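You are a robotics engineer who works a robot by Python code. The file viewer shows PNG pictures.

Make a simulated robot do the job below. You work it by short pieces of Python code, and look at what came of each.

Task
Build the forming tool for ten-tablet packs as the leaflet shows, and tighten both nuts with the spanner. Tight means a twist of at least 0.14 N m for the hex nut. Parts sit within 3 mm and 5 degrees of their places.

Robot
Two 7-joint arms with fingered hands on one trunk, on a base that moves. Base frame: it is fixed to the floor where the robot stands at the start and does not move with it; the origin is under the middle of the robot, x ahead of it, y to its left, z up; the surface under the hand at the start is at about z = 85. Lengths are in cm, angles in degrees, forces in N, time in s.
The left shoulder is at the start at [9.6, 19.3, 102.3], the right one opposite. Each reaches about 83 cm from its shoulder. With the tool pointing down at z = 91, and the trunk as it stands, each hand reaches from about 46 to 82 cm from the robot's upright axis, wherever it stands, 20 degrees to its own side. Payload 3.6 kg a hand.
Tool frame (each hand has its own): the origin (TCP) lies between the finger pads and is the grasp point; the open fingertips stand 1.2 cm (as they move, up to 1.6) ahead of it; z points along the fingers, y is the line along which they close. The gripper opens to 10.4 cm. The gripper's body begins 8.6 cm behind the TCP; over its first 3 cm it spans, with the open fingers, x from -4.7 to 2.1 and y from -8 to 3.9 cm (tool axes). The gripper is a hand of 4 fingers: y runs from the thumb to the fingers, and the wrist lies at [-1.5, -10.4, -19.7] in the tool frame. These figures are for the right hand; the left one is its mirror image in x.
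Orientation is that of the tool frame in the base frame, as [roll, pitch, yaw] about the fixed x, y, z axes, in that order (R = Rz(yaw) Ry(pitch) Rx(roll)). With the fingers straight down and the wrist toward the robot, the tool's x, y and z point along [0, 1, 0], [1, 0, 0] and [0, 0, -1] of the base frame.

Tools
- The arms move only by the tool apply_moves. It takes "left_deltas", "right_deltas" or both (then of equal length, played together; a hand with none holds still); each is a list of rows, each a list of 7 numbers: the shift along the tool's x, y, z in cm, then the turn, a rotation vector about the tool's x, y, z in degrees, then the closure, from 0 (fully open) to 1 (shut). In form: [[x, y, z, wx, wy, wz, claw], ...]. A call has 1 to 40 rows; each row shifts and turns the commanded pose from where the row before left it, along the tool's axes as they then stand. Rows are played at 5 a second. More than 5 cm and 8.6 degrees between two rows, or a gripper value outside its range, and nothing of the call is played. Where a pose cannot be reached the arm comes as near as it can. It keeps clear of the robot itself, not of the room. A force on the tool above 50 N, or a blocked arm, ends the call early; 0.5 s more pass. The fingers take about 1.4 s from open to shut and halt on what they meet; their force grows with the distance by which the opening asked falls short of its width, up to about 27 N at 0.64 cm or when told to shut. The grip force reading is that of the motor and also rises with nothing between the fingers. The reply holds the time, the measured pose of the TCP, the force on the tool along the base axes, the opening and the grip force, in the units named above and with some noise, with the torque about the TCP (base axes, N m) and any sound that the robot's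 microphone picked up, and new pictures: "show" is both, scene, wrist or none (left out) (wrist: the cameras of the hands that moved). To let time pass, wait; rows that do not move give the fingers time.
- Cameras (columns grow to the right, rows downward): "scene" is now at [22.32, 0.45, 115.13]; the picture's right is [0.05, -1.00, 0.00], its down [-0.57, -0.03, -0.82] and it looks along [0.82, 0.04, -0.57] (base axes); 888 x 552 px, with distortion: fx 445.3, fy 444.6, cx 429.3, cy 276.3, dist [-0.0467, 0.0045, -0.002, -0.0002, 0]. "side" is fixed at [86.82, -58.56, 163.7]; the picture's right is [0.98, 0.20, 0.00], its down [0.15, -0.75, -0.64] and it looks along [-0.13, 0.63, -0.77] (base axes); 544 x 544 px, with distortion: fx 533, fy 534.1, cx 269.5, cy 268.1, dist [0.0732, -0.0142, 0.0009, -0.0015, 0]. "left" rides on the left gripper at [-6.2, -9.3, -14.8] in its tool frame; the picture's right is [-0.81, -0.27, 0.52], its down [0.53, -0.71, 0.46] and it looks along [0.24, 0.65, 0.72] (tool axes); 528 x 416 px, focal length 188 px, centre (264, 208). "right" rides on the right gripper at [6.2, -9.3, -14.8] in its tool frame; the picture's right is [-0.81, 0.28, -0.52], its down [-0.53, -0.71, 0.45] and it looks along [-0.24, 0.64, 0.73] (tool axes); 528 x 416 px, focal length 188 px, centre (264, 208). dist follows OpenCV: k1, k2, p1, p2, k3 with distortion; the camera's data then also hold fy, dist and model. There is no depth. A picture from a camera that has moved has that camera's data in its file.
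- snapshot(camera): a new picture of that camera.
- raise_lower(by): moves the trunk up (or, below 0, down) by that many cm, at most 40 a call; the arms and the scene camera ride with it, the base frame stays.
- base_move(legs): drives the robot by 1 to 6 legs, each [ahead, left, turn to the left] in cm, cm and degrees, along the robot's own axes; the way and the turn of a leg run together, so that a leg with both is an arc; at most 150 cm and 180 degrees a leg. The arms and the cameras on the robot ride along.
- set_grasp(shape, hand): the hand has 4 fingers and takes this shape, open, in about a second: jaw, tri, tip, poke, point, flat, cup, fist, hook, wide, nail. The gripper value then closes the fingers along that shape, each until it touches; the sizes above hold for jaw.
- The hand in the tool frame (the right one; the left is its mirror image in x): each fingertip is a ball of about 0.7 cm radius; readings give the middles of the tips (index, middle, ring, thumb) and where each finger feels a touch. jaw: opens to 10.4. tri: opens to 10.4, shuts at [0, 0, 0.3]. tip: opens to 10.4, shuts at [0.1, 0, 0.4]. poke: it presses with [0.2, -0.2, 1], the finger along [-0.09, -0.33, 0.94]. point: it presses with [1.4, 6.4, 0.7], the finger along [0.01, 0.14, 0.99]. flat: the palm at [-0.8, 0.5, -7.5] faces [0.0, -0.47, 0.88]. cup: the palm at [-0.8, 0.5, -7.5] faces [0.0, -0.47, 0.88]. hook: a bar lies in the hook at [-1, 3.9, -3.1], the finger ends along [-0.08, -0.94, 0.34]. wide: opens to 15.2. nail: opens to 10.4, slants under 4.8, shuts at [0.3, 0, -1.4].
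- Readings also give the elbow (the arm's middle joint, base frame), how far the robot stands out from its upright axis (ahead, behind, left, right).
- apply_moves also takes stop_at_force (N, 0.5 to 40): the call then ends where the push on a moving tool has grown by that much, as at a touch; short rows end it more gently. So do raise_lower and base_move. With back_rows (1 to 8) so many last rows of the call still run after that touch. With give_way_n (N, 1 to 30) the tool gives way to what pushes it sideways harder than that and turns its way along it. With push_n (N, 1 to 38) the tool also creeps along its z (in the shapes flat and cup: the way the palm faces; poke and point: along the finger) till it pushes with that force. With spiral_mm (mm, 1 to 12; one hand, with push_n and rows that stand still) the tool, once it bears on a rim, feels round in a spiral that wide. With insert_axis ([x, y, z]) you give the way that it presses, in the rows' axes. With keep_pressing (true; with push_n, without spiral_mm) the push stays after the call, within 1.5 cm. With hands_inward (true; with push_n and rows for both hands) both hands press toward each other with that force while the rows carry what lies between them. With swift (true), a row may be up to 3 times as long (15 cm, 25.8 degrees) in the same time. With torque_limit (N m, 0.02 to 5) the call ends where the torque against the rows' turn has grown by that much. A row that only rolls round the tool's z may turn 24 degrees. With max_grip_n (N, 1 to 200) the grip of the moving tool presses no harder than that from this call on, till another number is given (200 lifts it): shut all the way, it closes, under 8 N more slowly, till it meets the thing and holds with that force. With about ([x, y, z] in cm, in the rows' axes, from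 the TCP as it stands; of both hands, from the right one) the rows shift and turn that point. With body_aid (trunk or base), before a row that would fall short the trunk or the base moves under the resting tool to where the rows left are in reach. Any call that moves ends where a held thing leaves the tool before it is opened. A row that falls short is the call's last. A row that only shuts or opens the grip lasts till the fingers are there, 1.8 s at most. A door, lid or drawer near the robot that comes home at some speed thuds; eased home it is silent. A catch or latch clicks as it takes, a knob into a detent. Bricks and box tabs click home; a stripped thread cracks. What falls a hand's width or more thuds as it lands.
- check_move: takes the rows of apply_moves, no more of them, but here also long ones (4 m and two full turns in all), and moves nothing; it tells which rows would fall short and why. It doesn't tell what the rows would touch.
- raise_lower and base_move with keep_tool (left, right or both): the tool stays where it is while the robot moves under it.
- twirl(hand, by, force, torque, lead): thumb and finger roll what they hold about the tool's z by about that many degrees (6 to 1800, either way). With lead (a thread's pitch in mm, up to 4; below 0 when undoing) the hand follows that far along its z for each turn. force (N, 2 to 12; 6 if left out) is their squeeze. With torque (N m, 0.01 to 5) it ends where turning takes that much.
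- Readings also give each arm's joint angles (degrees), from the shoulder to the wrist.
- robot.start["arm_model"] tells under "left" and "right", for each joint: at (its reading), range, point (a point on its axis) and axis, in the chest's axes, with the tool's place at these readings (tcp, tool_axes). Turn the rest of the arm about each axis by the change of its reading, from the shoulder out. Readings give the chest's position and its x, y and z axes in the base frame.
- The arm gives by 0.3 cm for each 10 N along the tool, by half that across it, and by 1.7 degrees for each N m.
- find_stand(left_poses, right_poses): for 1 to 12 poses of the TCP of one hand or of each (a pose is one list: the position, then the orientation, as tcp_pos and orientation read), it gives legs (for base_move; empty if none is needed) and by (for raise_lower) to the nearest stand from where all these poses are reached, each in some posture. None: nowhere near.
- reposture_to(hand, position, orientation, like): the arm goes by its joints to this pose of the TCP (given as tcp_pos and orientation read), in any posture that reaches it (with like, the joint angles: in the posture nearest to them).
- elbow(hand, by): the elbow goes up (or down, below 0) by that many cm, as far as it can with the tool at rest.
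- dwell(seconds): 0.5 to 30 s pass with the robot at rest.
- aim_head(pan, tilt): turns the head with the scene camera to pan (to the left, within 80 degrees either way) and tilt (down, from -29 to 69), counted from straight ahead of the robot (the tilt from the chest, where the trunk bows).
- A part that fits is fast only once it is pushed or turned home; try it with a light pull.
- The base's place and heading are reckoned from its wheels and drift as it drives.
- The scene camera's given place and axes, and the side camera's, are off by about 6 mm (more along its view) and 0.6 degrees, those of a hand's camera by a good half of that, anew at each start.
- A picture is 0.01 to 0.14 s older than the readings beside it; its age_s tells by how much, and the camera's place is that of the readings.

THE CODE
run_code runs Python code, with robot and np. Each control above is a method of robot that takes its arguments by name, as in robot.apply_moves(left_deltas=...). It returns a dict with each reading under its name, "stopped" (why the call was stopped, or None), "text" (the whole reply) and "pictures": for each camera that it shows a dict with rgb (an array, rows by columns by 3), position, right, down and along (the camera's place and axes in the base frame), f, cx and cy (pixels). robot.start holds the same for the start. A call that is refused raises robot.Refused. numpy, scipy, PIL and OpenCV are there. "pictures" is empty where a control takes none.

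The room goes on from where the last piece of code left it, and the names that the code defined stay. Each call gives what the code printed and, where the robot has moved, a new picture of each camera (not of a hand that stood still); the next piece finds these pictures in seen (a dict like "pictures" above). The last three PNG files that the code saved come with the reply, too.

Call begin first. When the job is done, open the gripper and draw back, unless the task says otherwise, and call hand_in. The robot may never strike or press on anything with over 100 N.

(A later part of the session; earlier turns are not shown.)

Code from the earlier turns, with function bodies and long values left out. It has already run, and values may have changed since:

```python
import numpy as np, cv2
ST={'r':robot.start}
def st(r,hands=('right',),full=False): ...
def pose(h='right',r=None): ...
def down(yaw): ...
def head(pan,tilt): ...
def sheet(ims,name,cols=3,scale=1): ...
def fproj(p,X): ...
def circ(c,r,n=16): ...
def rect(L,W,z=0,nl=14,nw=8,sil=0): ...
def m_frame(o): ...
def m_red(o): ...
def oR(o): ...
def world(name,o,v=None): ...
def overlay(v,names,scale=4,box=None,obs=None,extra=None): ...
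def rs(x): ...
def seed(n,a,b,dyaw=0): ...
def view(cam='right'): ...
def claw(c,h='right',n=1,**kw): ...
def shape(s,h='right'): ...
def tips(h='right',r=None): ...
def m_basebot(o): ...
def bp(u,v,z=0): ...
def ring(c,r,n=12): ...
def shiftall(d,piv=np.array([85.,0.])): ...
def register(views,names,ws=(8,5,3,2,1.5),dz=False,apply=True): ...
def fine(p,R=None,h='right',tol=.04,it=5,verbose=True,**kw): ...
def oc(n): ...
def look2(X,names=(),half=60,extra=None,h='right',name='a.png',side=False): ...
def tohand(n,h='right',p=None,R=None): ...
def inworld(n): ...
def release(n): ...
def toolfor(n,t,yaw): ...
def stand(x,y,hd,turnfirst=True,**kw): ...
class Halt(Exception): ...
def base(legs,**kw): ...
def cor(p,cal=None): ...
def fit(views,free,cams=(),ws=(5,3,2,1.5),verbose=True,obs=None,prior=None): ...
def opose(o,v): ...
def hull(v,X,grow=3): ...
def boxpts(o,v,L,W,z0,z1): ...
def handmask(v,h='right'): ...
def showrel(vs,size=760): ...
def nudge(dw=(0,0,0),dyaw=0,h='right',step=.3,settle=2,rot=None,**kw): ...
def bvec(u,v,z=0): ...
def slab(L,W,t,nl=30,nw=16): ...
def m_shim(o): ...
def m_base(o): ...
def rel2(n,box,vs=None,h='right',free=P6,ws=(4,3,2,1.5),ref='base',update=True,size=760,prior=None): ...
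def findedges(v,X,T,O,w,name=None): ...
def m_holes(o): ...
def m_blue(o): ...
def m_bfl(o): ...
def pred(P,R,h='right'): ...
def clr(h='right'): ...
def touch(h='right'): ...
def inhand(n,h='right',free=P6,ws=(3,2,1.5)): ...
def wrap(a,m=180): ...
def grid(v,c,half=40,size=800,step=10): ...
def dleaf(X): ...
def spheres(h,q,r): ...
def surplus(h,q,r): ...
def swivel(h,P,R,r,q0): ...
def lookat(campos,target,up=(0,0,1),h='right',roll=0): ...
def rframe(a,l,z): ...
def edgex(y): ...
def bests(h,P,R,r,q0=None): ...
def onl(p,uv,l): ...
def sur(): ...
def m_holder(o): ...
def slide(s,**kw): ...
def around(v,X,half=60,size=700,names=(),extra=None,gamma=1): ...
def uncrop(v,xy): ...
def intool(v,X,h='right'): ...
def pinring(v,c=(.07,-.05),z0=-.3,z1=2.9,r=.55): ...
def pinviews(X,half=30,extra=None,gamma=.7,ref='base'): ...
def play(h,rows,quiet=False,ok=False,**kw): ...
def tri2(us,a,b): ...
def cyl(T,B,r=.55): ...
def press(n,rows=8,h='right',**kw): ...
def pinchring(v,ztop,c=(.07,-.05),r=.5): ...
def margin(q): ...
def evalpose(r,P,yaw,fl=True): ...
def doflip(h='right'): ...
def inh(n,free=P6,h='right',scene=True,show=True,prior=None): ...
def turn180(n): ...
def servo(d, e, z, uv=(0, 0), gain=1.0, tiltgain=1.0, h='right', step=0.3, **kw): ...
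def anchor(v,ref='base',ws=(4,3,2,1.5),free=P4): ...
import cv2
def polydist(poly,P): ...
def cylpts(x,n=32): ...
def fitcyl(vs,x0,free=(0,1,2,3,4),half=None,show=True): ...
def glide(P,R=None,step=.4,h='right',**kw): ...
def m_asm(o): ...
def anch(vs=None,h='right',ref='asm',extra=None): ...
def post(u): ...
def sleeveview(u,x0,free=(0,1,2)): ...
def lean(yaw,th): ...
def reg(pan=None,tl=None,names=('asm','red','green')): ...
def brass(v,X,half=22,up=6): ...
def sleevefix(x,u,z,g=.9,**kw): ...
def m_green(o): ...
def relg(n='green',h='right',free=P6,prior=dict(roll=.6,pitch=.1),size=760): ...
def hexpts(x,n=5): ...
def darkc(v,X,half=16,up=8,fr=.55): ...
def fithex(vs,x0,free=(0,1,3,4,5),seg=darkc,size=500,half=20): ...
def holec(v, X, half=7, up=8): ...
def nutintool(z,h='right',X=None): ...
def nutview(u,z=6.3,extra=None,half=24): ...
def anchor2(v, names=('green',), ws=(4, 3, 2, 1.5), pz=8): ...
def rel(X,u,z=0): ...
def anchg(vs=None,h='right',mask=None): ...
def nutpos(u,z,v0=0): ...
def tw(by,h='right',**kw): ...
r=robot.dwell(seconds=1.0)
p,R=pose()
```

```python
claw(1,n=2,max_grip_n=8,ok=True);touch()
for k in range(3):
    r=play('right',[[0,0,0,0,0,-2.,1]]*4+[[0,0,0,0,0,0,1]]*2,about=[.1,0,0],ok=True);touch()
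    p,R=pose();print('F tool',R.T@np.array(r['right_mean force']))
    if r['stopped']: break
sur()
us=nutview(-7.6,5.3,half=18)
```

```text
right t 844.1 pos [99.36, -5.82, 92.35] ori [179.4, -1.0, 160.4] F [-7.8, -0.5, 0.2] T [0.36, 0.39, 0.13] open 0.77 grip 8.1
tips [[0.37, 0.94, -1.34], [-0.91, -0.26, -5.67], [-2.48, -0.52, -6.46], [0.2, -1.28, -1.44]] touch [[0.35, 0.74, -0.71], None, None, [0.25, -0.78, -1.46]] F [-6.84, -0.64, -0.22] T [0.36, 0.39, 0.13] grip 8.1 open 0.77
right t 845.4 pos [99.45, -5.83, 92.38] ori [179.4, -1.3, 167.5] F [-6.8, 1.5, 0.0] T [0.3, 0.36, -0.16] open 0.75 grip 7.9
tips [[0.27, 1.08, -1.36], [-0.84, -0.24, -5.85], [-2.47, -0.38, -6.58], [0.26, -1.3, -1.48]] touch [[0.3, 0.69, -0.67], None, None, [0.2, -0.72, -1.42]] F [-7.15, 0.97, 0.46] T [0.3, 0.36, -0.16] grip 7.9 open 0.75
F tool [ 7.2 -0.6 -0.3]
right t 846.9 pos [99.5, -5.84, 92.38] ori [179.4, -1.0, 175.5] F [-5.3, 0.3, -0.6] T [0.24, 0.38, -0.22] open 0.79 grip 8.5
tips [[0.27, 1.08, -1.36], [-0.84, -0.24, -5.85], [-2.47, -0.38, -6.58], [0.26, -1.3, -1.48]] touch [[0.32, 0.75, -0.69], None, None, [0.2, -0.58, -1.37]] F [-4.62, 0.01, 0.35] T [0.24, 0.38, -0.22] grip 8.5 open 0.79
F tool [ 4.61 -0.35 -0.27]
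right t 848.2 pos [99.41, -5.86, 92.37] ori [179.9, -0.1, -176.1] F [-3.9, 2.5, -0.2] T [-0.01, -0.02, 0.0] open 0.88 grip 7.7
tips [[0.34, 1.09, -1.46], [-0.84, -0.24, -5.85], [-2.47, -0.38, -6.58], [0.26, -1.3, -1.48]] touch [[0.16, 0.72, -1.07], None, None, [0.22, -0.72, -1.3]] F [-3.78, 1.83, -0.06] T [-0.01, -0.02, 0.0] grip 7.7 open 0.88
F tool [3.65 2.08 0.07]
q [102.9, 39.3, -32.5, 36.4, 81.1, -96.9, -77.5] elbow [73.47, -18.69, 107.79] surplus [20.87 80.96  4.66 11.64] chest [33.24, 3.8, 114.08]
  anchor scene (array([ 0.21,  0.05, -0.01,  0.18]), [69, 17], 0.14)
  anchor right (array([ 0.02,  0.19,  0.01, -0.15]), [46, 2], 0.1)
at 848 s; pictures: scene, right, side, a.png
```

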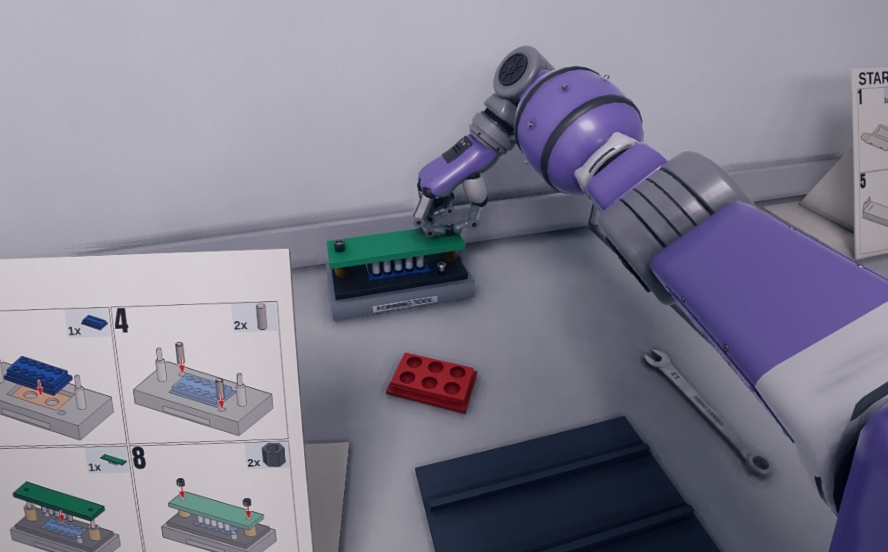

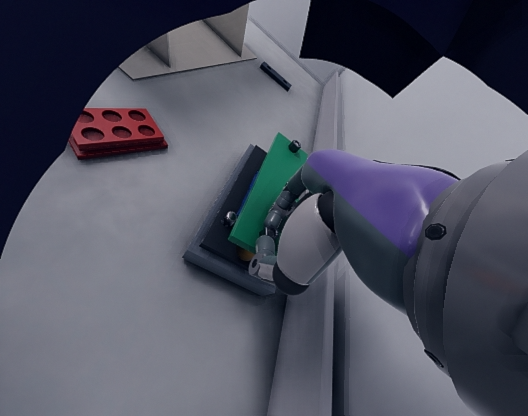

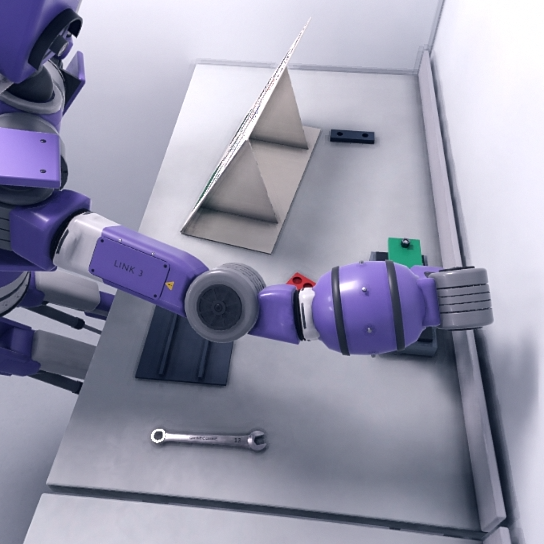

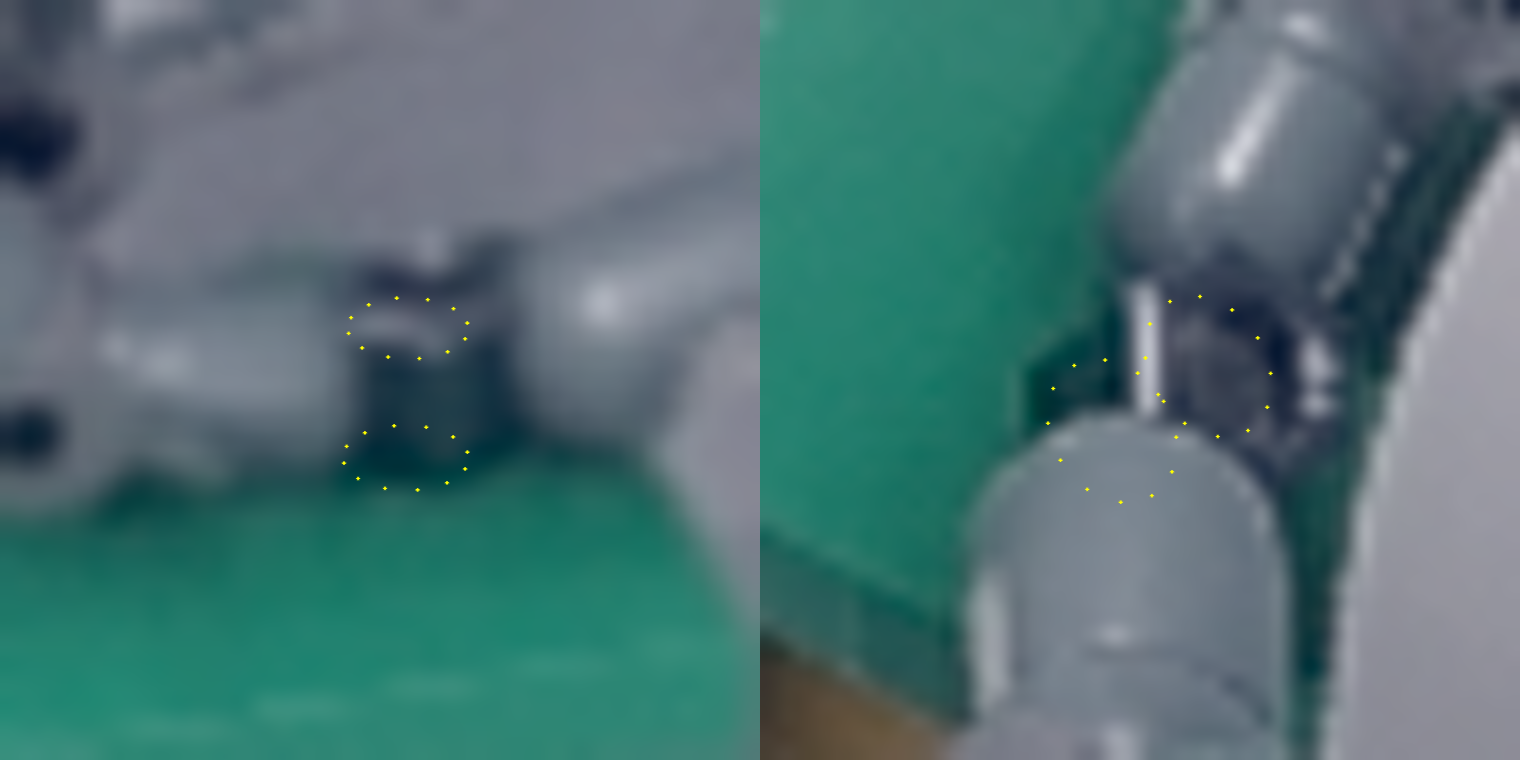

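```python
claw(.84,n=3,ok=True);touch()
claw(.74,n=3,ok=True);touch()
nudge([0,0,2],step=.4,stop_at_force=3)
p,R=pose();glide(p,155,step=1)
r=robot.elbow(hand='right',by=4);ST['r']=r;sur()
us=nutview(-7.6,5.3,half=18)
```

```text
right t 850.5 pos [99.41, -5.87, 92.38] ori [179.8, 0.0, -176.0] F [1.2, -0.1, 0.6] T [0.02, -0.03, 0.03] open 1.47 grip 0.0
tips [[0.22, 1.42, -1.46], [-0.84, -0.24, -5.85], [-2.47, -0.38, -6.58], [0.27, -1.47, -1.56]] touch None F [-0.54, 0.19, 0.14] T [0.02, -0.03, 0.03] grip 0.0 open 1.47
right t 851.6 pos [99.41, -5.87, 92.38] ori [179.8, 0.0, -176.0] F [-0.5, 0.5, 0.5] T [0.01, 0.01, 0.05] open 2.8 grip 0.1
tips [[0.27, 2.13, -1.37], [-0.9, -0.44, -4.68], [-2.49, -0.72, -5.57], [0.19, -2.16, -1.48]] touch None F [0.24, -0.26, 0.08] T [0.01, 0.01, 0.05] grip 0.1 open 2.8
right t 853.2 pos [99.74, -5.86, 94.27] ori [179.8, -0.1, -176.0] F [0.1, -0.2, 0.0] T [0.0, 0.0, -0.01] open 2.76 grip 0.1
right t 856.7 pos [99.73, -5.89, 94.31] ori [180.0, 0.0, 155.0] F [0.6, 0.4, 0.2] T [-0.01, -0.03, -0.03] open 2.76 grip 0.2
q [99.4, 55.4, -48.8, 65.7, 90.6, -75.2, -36.6] elbow [70.5, -26.96, 107.77] surplus [25.09 81.67  5.52 13.87] chest [33.3, 3.74, 114.03]
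  anchor scene (array([ 0.22,  0.03, -0.  ,  0.03]), [85, 18], 0.12)
  anchor right (array([ 0.05,  0.08,  0.01, -0.08]), [72, 16], 0.2)
at 858 s; pictures: scene, right, side, a.png
```

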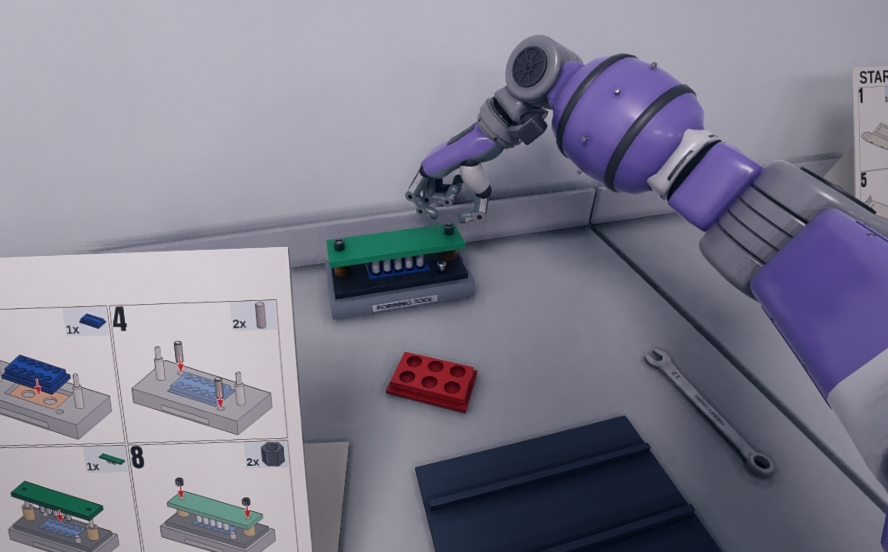

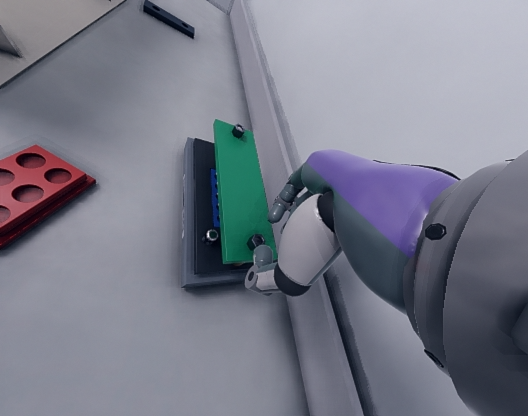

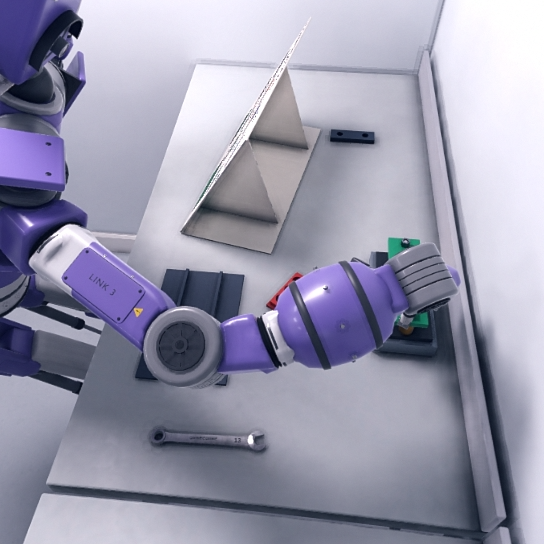

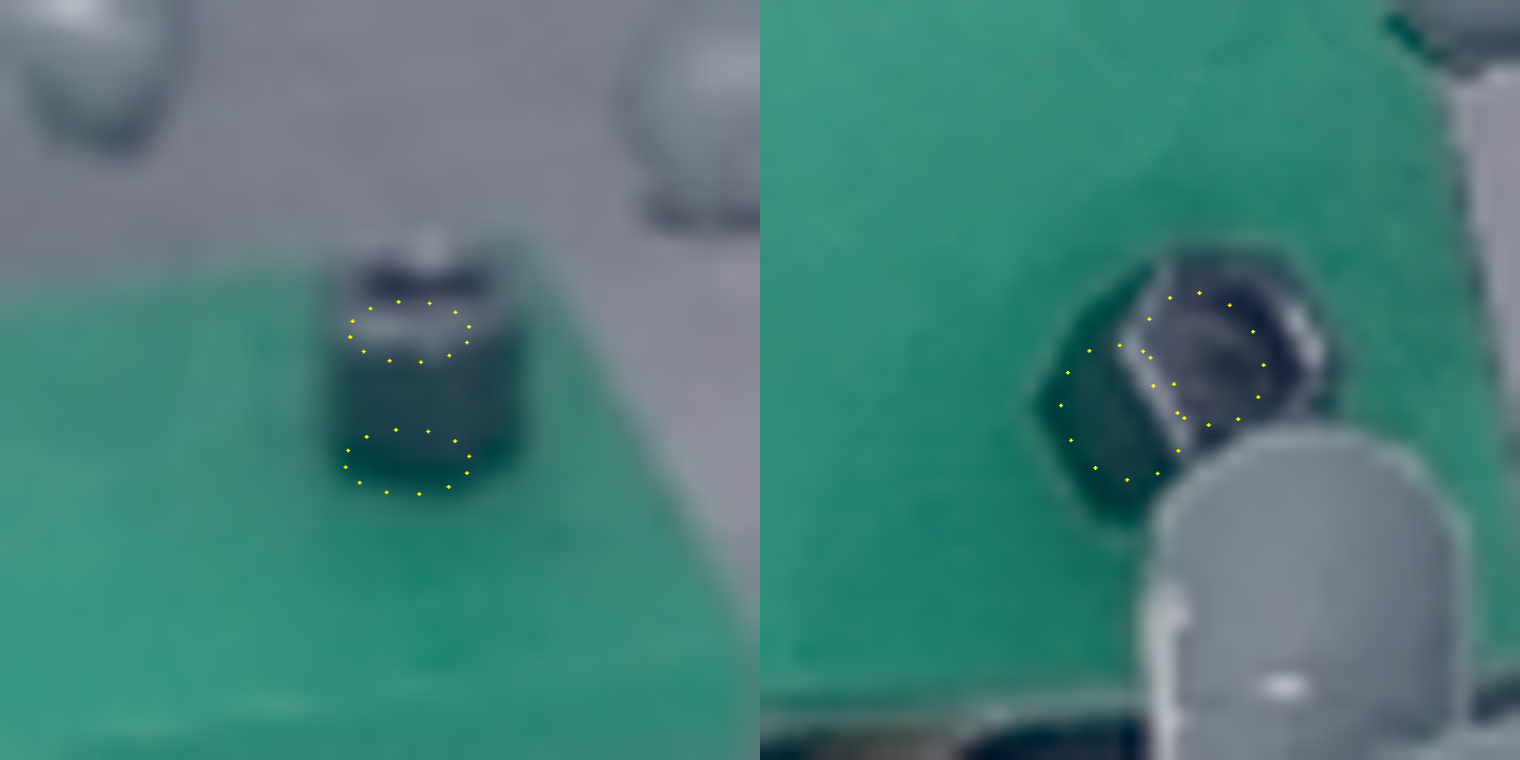

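```python
R=down(155);pa=us[1]['tool']['right'][0];p,_=pose();corr=p-pa;print(corr)
G=bp(-7.68,-.08,0)+corr-R[:,0]*.28;G[2]=92.9
glide(G,R,step=.25,stop_at_force=2.5,ok=True)
r=nudge([0,0,-1.0],step=.08,stop_at_force=2,ok=True);touch()
zt=pose()[0][2]
nudge([0,0,.3],step=.1);touch()
us=nutview(-7.6,5.3,half=18);p,R=us[1]['tool']['right'];print(R.T@(bp(-7.68,-.08,6)-p))
```

```text
[0.04 0.08 0.01]
right t 859.4 pos [99.84, -6.02, 92.91] ori [180.0, 0.0, 155.1] F [0.4, 0.1, 0.0] T [0.01, 0.03, 0.02] open 2.76 grip 0.0
STOPPED: stopped in row 12 (right hand): the force on the tool changed by as much as was asked; the commanded pose now lies on the row's line, as far along as the tool got
right t 862.3 pos [99.87, -5.95, 92.42] ori [180.0, 0.0, 155.1] F [-0.3, 0.4, 1.6] T [0.07, -0.01, 0.01] open 2.64 grip 0.0
tips [[0.09, 1.95, -1.36], [-0.9, -0.44, -4.68], [-2.49, -0.72, -5.57], [0.19, -2.16, -1.48]] touch [[0.55, 1.6, -0.64], None, None, None] F None T [0.07, -0.01, 0.01] grip 0.0 open 2.64
right t 863.3 pos [99.79, -6.06, 92.56] ori [-179.9, 0.0, 155.1] F [0.5, 0.0, 0.3] T [0.01, 0.02, 0.0] open 2.65 grip 0.2
tips [[0.09, 1.95, -1.36], [-0.9, -0.44, -4.68], [-2.49, -0.72, -5.57], [0.19, -2.16, -1.48]] touch None F [-0.21, 0.14, -0.35] T [0.01, 0.02, 0.0] grip 0.2 open 2.65
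  anchor scene (array([ 0.22,  0.04, -0.01,  0.12]), [75, 17], 0.15)
  anchor right (array([ 0.07,  0.16,  0.01, -0.07]), [67, 17], 0.24)
[ 0.38  0.15 -1.27]
at 863 s; pictures: scene, right, side, a.png
```

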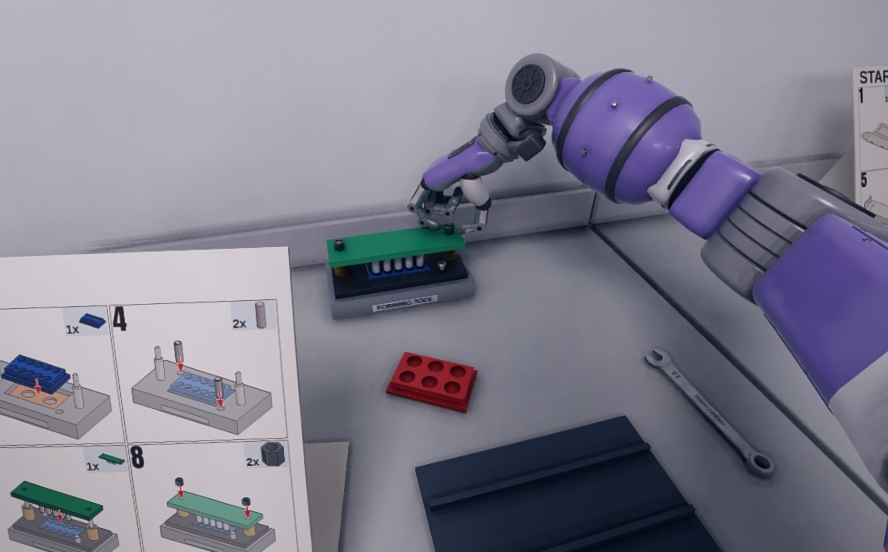

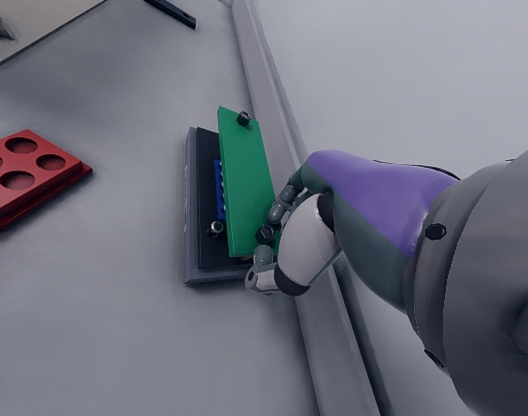

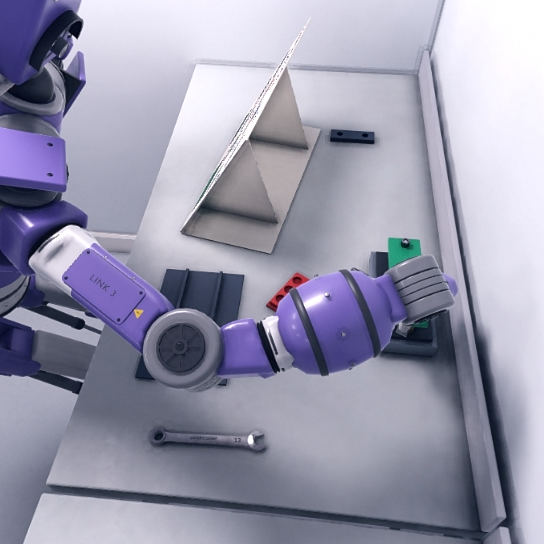

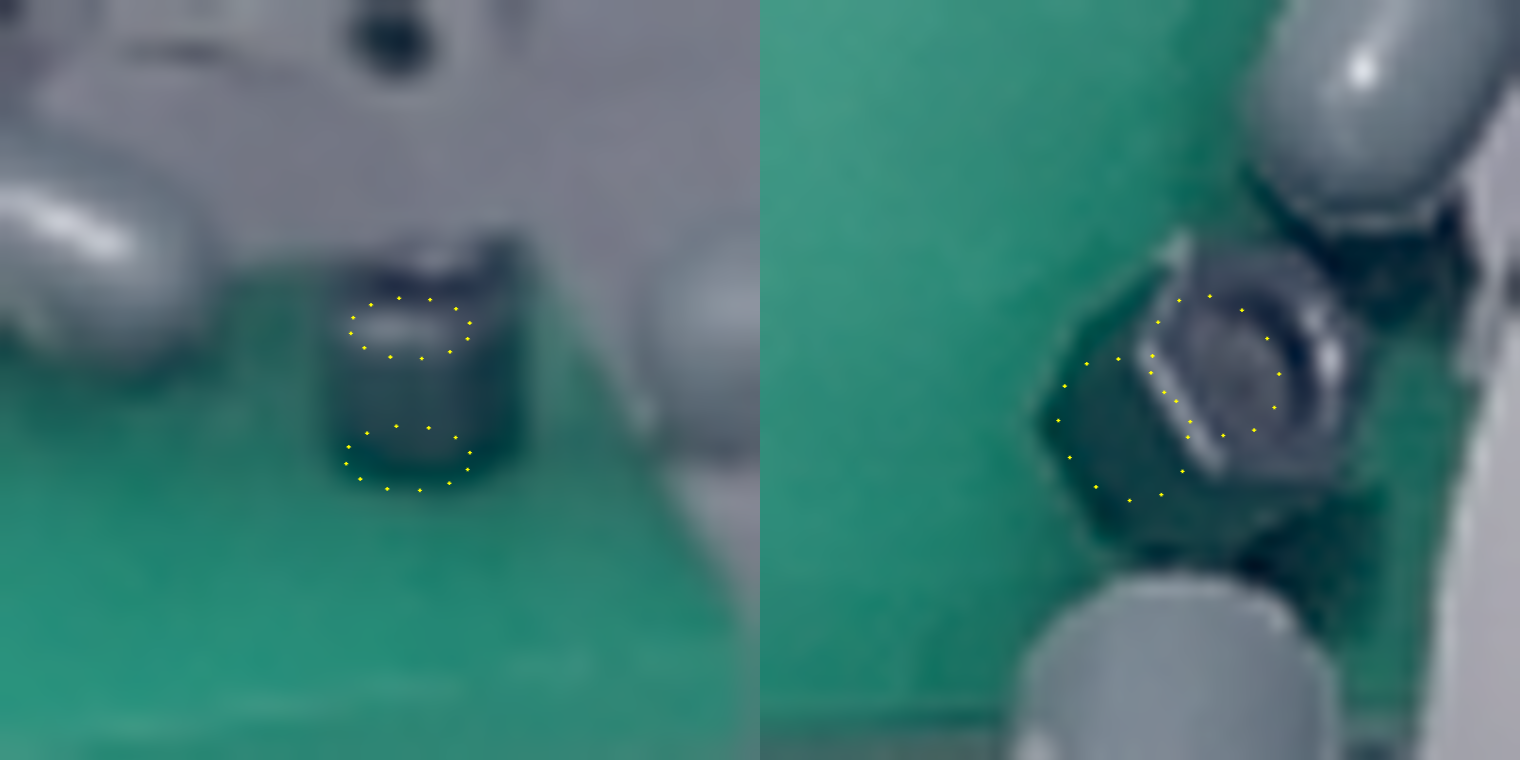

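```python
claw(.8,n=2)
r=tw(300,force=4)
r=robot.dwell(seconds=.6);ST['r']=r;touch()
us=nutview(-7.6,5.3,half=18)
```

```text
right t 864.4 pos [99.79, -6.06, 92.56] ori [-179.9, 0.0, 155.1] F [1.1, 0.3, 0.1] T [-0.03, -0.02, -0.02] open 2.02 grip 0.0
right t 887.3 pos [99.78, -6.07, 92.56] ori [-179.9, 0.0, 155.1] F [0.4, -0.2, -0.3] T [0.02, 0.04, -0.04] open 1.76 grip 0.0
['fingers rolled: 298.0', 'strokes: 10']
tips [[0.77, 1.61, -1.27], [-0.83, -0.32, -4.62], [-2.56, -0.56, -5.39], [-0.18, -1.56, -1.59]] touch None F [1.04, 0.33, 0.1] T [0.02, 0.04, -0.04] grip 0.0 open 1.76
tips [[0.3, 1.79, -1.28], [-0.83, -0.35, -4.68], [-2.51, -0.72, -5.47], [0.22, -1.67, -1.49]] touch None F [0.0, 0.04, -0.04] T [0.02, 0.0, -0.01] grip 0.0 open 1.93
  anchor scene (array([ 0.21,  0.04, -0.  ,  0.01]), [73, 17], 0.14)
  anchor right (array([ 0.05,  0.15,  0.01, -0.17]), [68, 17], 0.25)
at 888 s; pictures: scene, right, side, a.png
```

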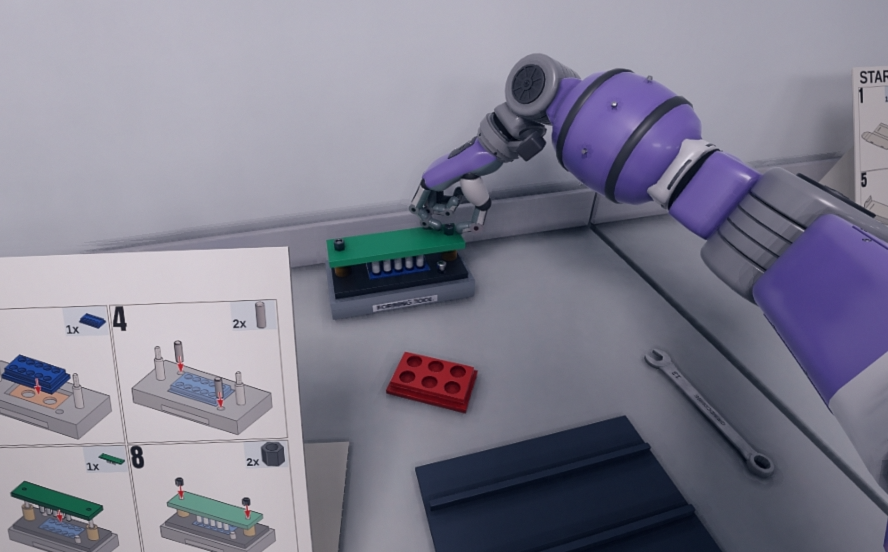

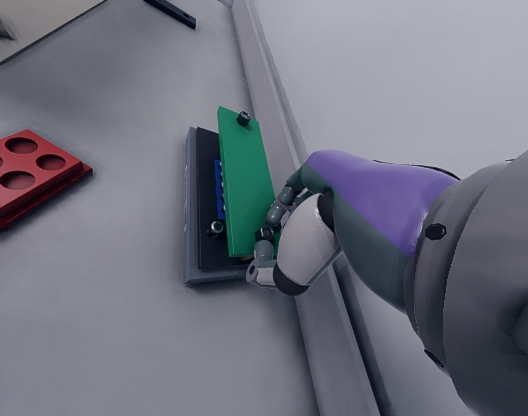

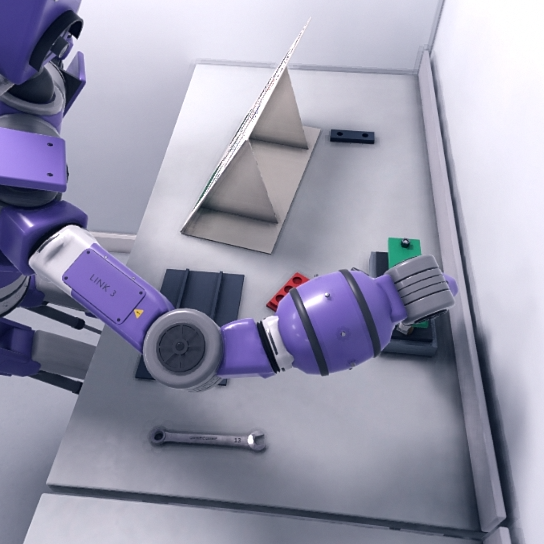

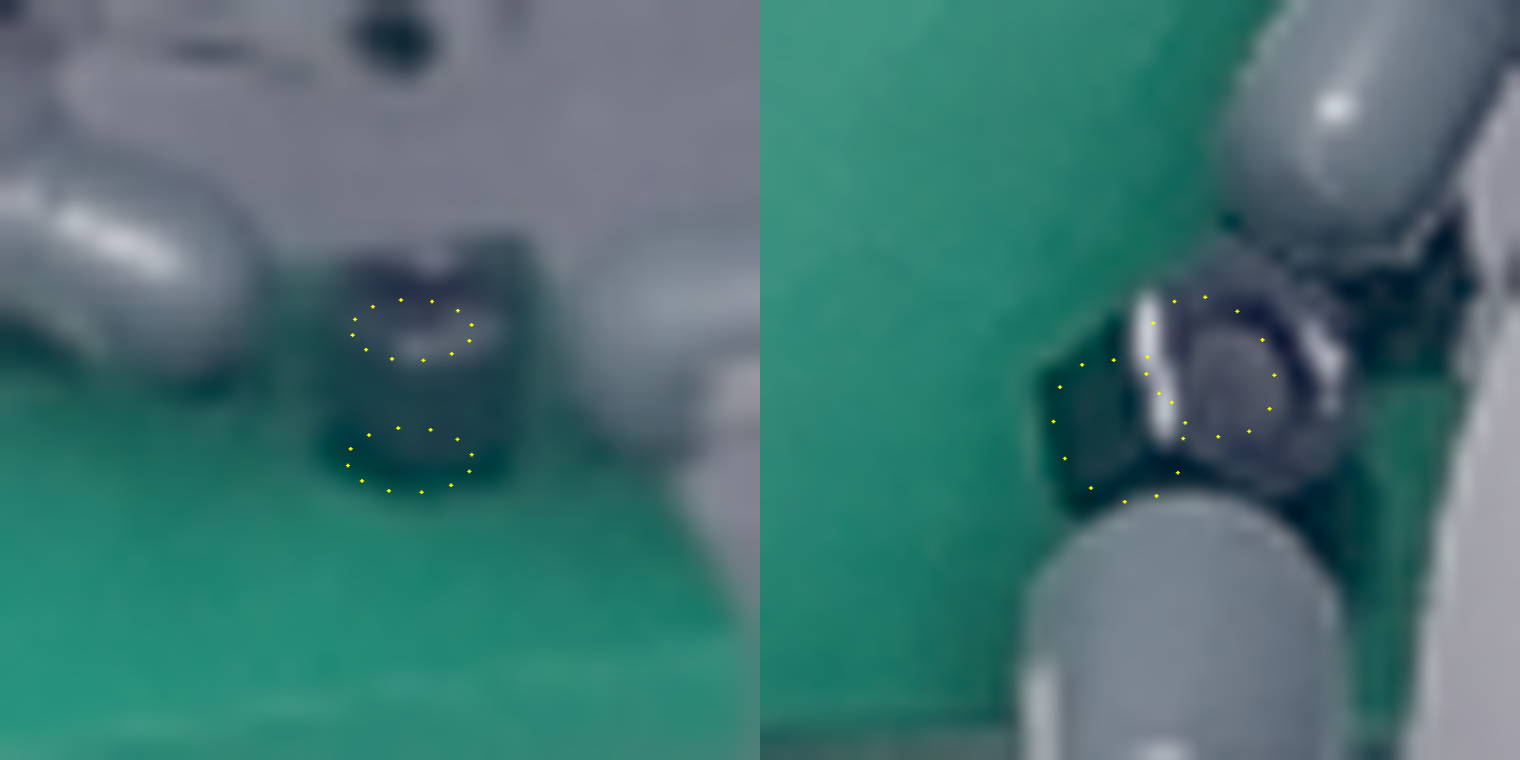

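```python
u0=us[1]
r=tw(150,force=4.5)
r=robot.dwell(seconds=.6);ST['r']=r;touch()
us=anchg()
sheet([around(u,bp(-7.6,0,5.5),18,760,gamma=.6) for u in (u0,us[1])],'a.png',2)
```

```text
STOPPED: it turns too hard, or the strokes slip, at about 0.06 N m
right t 899.1 pos [99.77, -6.05, 92.56] ori [-179.9, 0.0, 155.1] F [0.4, -0.7, -0.6] T [0.02, 0.01, -0.01] open 1.65 grip 0.0
['fingers rolled: 117.0', 'strokes: 4', 'stopped: it turns too hard, or the strokes slip, at about 0.06 N m']
tips [[0.39, 1.56, -1.34], [-0.78, -0.27, -4.86], [-2.42, -0.63, -5.74], [0.31, -1.52, -1.56]] touch None F [0.48, 0.47, 0.17] T [0.02, 0.01, -0.01] grip 0.0 open 1.65
tips [[0.31, 1.64, -1.24], [-0.74, -0.26, -4.77], [-2.44, -0.64, -5.61], [0.32, -1.75, -1.45]] touch None F [0.12, 0.05, 0.21] T [0.0, 0.0, 0.0] grip 0.1 open 1.69
  anchor scene (array([ 0.2 ,  0.04, -0.01, -0.01]), [72, 17], 0.14)
  anchor right (array([ 0.05,  0.15,  0.01, -0.17]), [68, 17], 0.21)
at 900 s; pictures: scene, side, a.png
```

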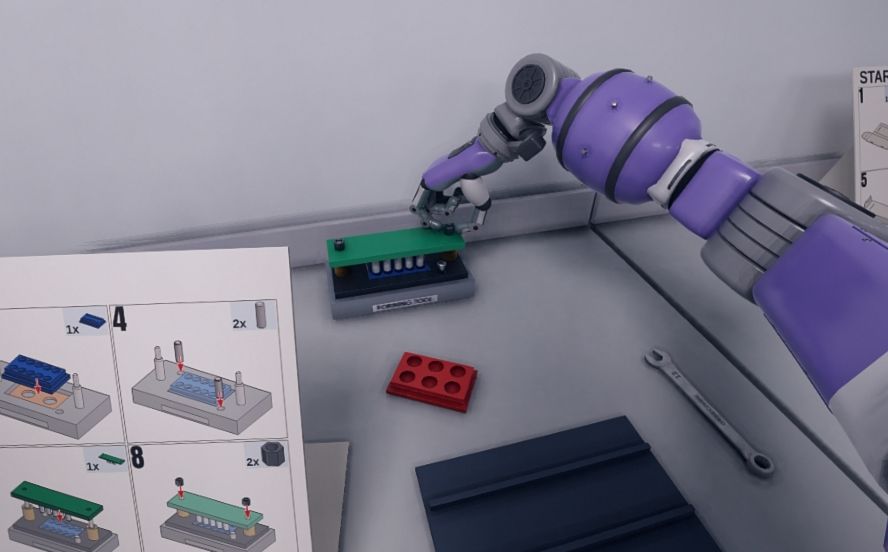

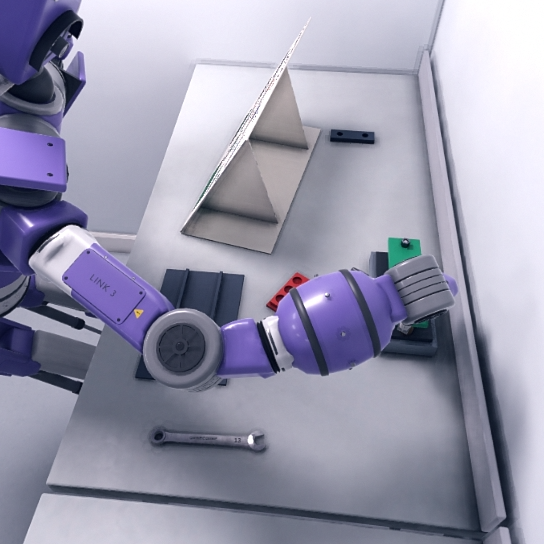

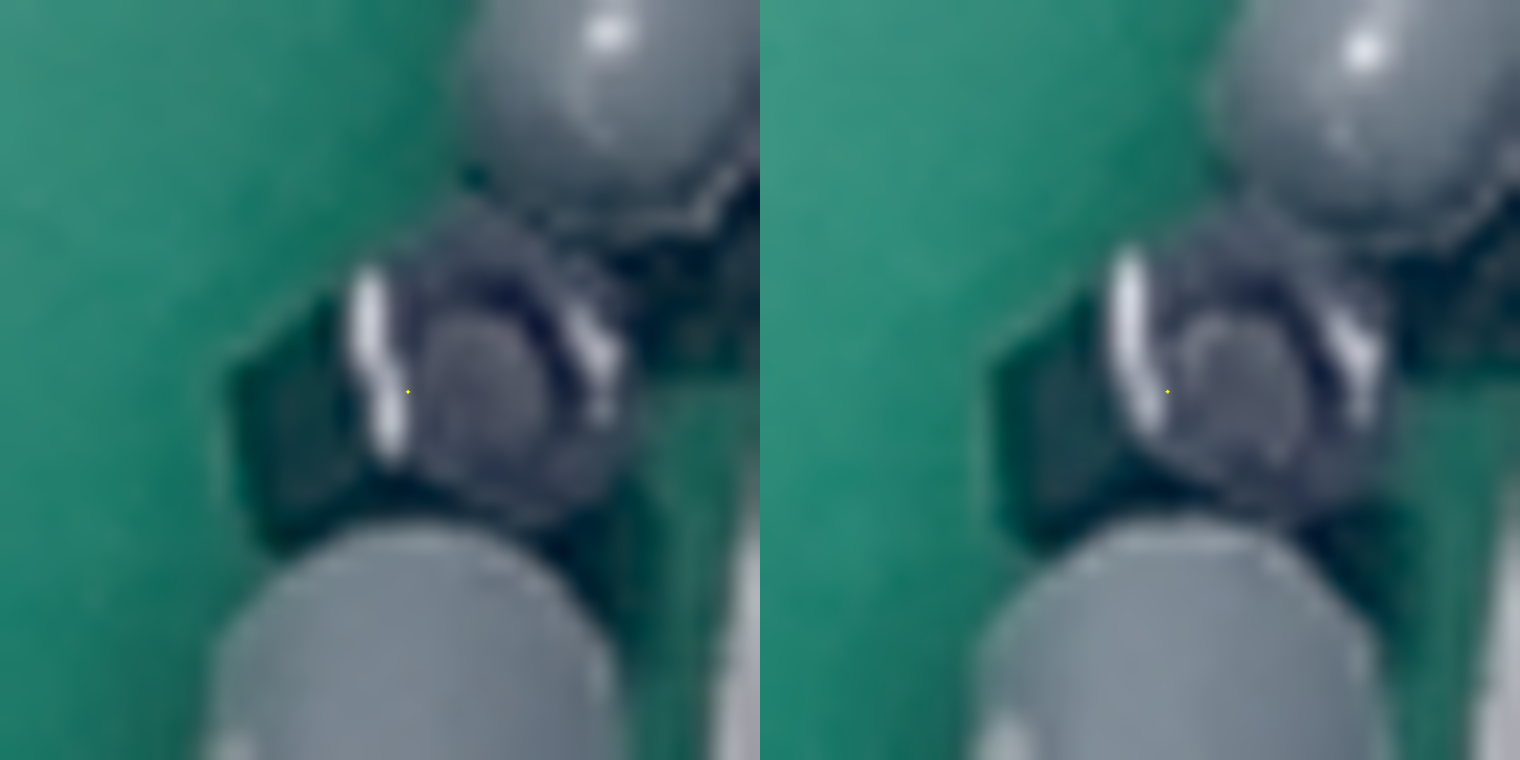

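```python
claw(.74,n=2);nudge([0,0,2.2],step=.5,stop_at_force=3)
NV={-7.6:[],7.6:[]}
def shot(u,yaw,off=(2.2,0,-.5)):
    R=down(yaw);P=bp(u,0,6.1)-R@np.array(off);P[2]=max(P[2],94.6)
    glide(P,R,step=1.2,stop_at_force=4);us=anchg();NV[u].append(us[1]);return us
us=shot(-7.6,150);us=shot(-7.6,110)
us=shot(7.6,110);us=shot(7.6,150);sur()
sheet([around(u,bp(k,0,5.6),16,500,gamma=.6) for k in (-7.6,7.6) for u in NV[k]],'a.png',2)
```

```text
right t 900.4 pos [99.79, -6.06, 92.56] ori [-179.9, 0.0, 155.1] F [0.6, -1.1, -1.3] T [0.0, 0.02, -0.02] open 2.69 grip 0.0
right t 902.0 pos [99.84, -5.97, 94.77] ori [180.0, 0.0, 155.1] F [-0.2, 0.1, -0.1] T [0.01, 0.01, 0.02] open 2.69 grip 0.0
right t 903.5 pos [101.24, -7.03, 94.61] ori [180.0, -0.1, 149.7] F [0.4, 0.2, -0.7] T [0.01, 0.02, -0.01] open 2.69 grip 0.2
  anchor scene (array([ 0.2 ,  0.03, -0.01, -0.08]), [84, 17], 0.14)
  anchor right (array([-0.06,  0.01,  0.02,  0.05]), [84, 17], 0.22)
right t 908.1 pos [100.05, -7.91, 94.61] ori [179.8, -0.2, 110.4] F [-0.3, 1.2, 0.1] T [-0.03, -0.04, -0.01] open 2.69 grip 0.1
  anchor scene (array([ 0.21,  0.05, -0.01, -0.04]), [85, 16], 0.15)
  anchor right (array([-0.01,  0.07,  0.01, -0.2 ]), [85, 20], 0.21)
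right t 914.8 pos [98.75, 7.24, 94.54] ori [-179.9, 0.4, 109.9] F [-0.4, 0.9, 0.3] T [-0.01, 0.0, -0.01] open 2.69 grip 0.1
  anchor scene (array([ 0.2 ,  0.03, -0.  , -0.16]), [80, 18], 0.16)
  anchor right (array([ 0.05, -0.02,  0.02, -0.25]), [63, 20], 0.15)
right t 919.7 pos [99.84, 8.19, 94.53] ori [179.9, -0.3, 150.2] F [0.1, -1.0, 0.4] T [0.01, 0.02, -0.05] open 2.69 grip 0.1
  anchor scene (array([ 0.2 ,  0.04, -0.01, -0.12]), [87, 17], 0.14)
  anchor right (array([ 0.05,  0.18,  0.01, -0.07]), [56, 17], 0.12)
q [105.6, 39.7, -55.6, 63.2, 79.3, -70.3, -18.4] elbow [73.48, -18.44, 107.48] surplus [17.95 67.79  3.88 13.9 ] chest [33.28, 3.82, 113.84]
at 920 s; pictures: scene, right, side, a.png
```

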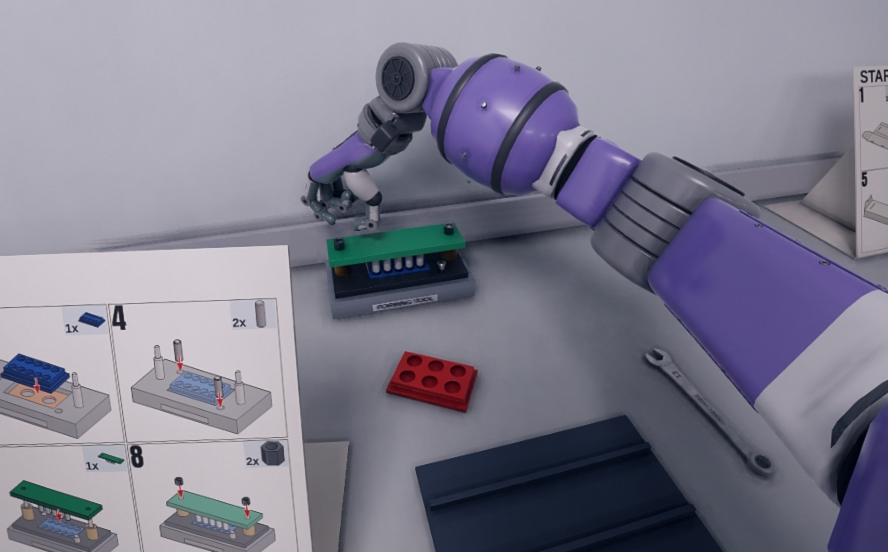

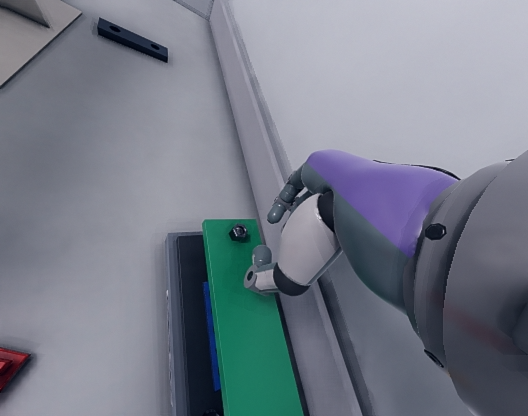

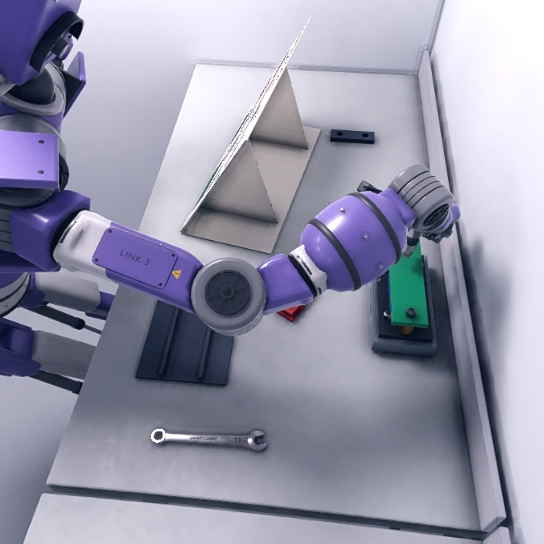

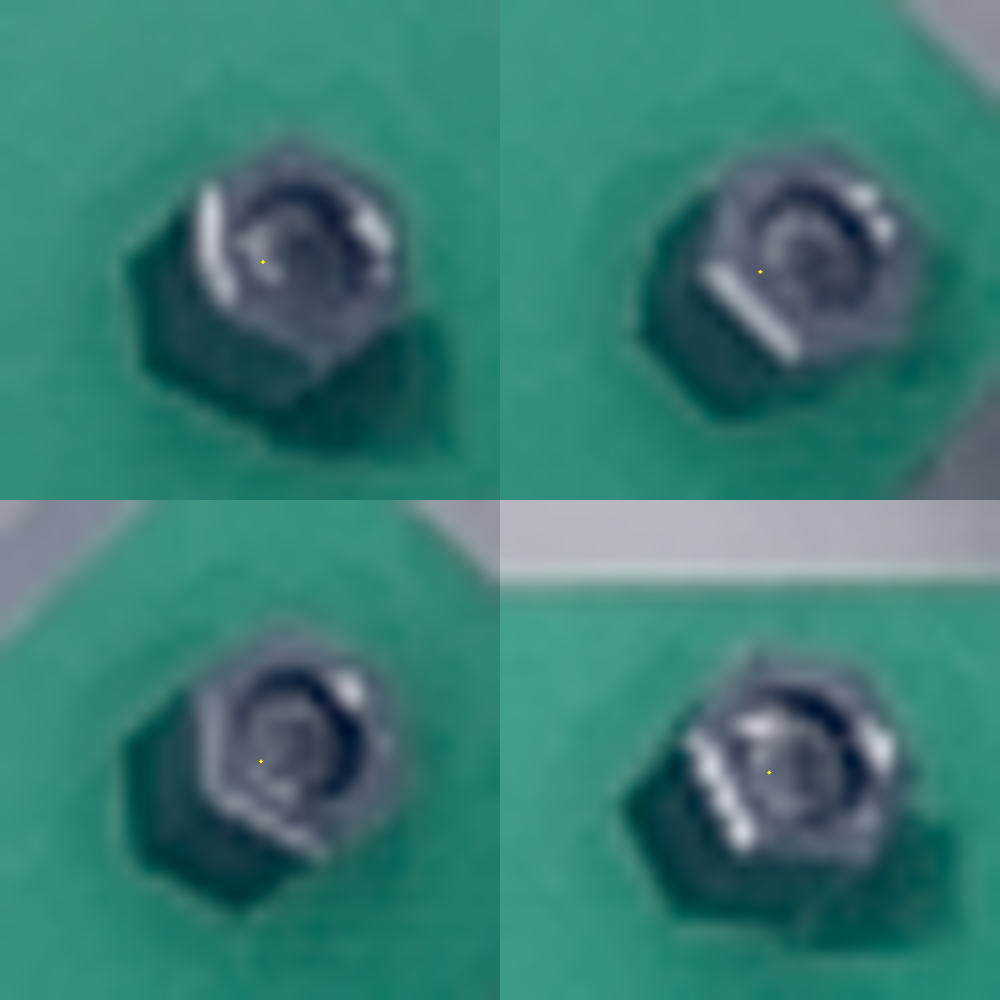

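```python
def greenc(v,X,half=15,up=8,fr=.5):
    c=fproj(cor(v),np.atleast_2d(X))[0];H,W=v['rgb'].shape[:2]
    x0=int(np.clip(c[0]-half,0,W-2*half));y0=int(np.clip(c[1]-half,0,H-2*half))
    I=cv2.resize(v['rgb'][y0:y0+2*half,x0:x0+2*half].astype(np.float32),None,fx=up,fy=up,interpolation=cv2.INTER_CUBIC)
    G=I[...,1]-I[...,0];yy,xx=np.mgrid[:G.shape[0],:G.shape[1]];cc=(c-[x0,y0]+.5)*up;rr=np.hypot(xx-cc[0],yy-cc[1])/up
    bg=np.percentile(G[(rr>10)&(rr<13)],60);m=((G<bg*fr+4)&(rr<11.5)).astype(np.uint8)
    cs=cv2.findContours(m,cv2.RETR_EXTERNAL,cv2.CHAIN_APPROX_NONE)[0]
    P=max(cs,key=cv2.contourArea)[:,0,:].astype(float)
    return (P[::3]+.5)/up-.5+[x0,y0]
ims=[];NUT={}
for k in (-7.6,7.6):
    for u in NV[k]:
        x,im=fithex([u],list(bp(k,0,5.0))+[1.3,1.1,0],free=(0,1,4,5),seg=greenc,half=16);ims+=im;print('   rel',rel(x[:3],k))
        NUT.setdefault(k,[]).append(x)
sheet(ims,'a.png',2)
```

```text
hex [99.43 -5.95 92.82  1.3   1.1   0.4   0.    0.  ] mad 0.12
   rel [-0.12 -0.06  5.  ]
hex [99.46 -5.99 92.82  1.3   1.14  2.34  0.    0.  ] mad 0.16
   rel [-0.16 -0.09  5.  ]
hex [97.95  9.22 92.82  1.3   1.14 21.19  0.    0.  ] mad 0.13
   rel [-0.07 -0.02  5.  ]
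hex [97.97  9.19 92.82  1.3   1.09 23.37  0.    0.  ] mad 0.18
   rel [-0.11 -0.03  5.  ]
at 920 s; pictures: a.png
```

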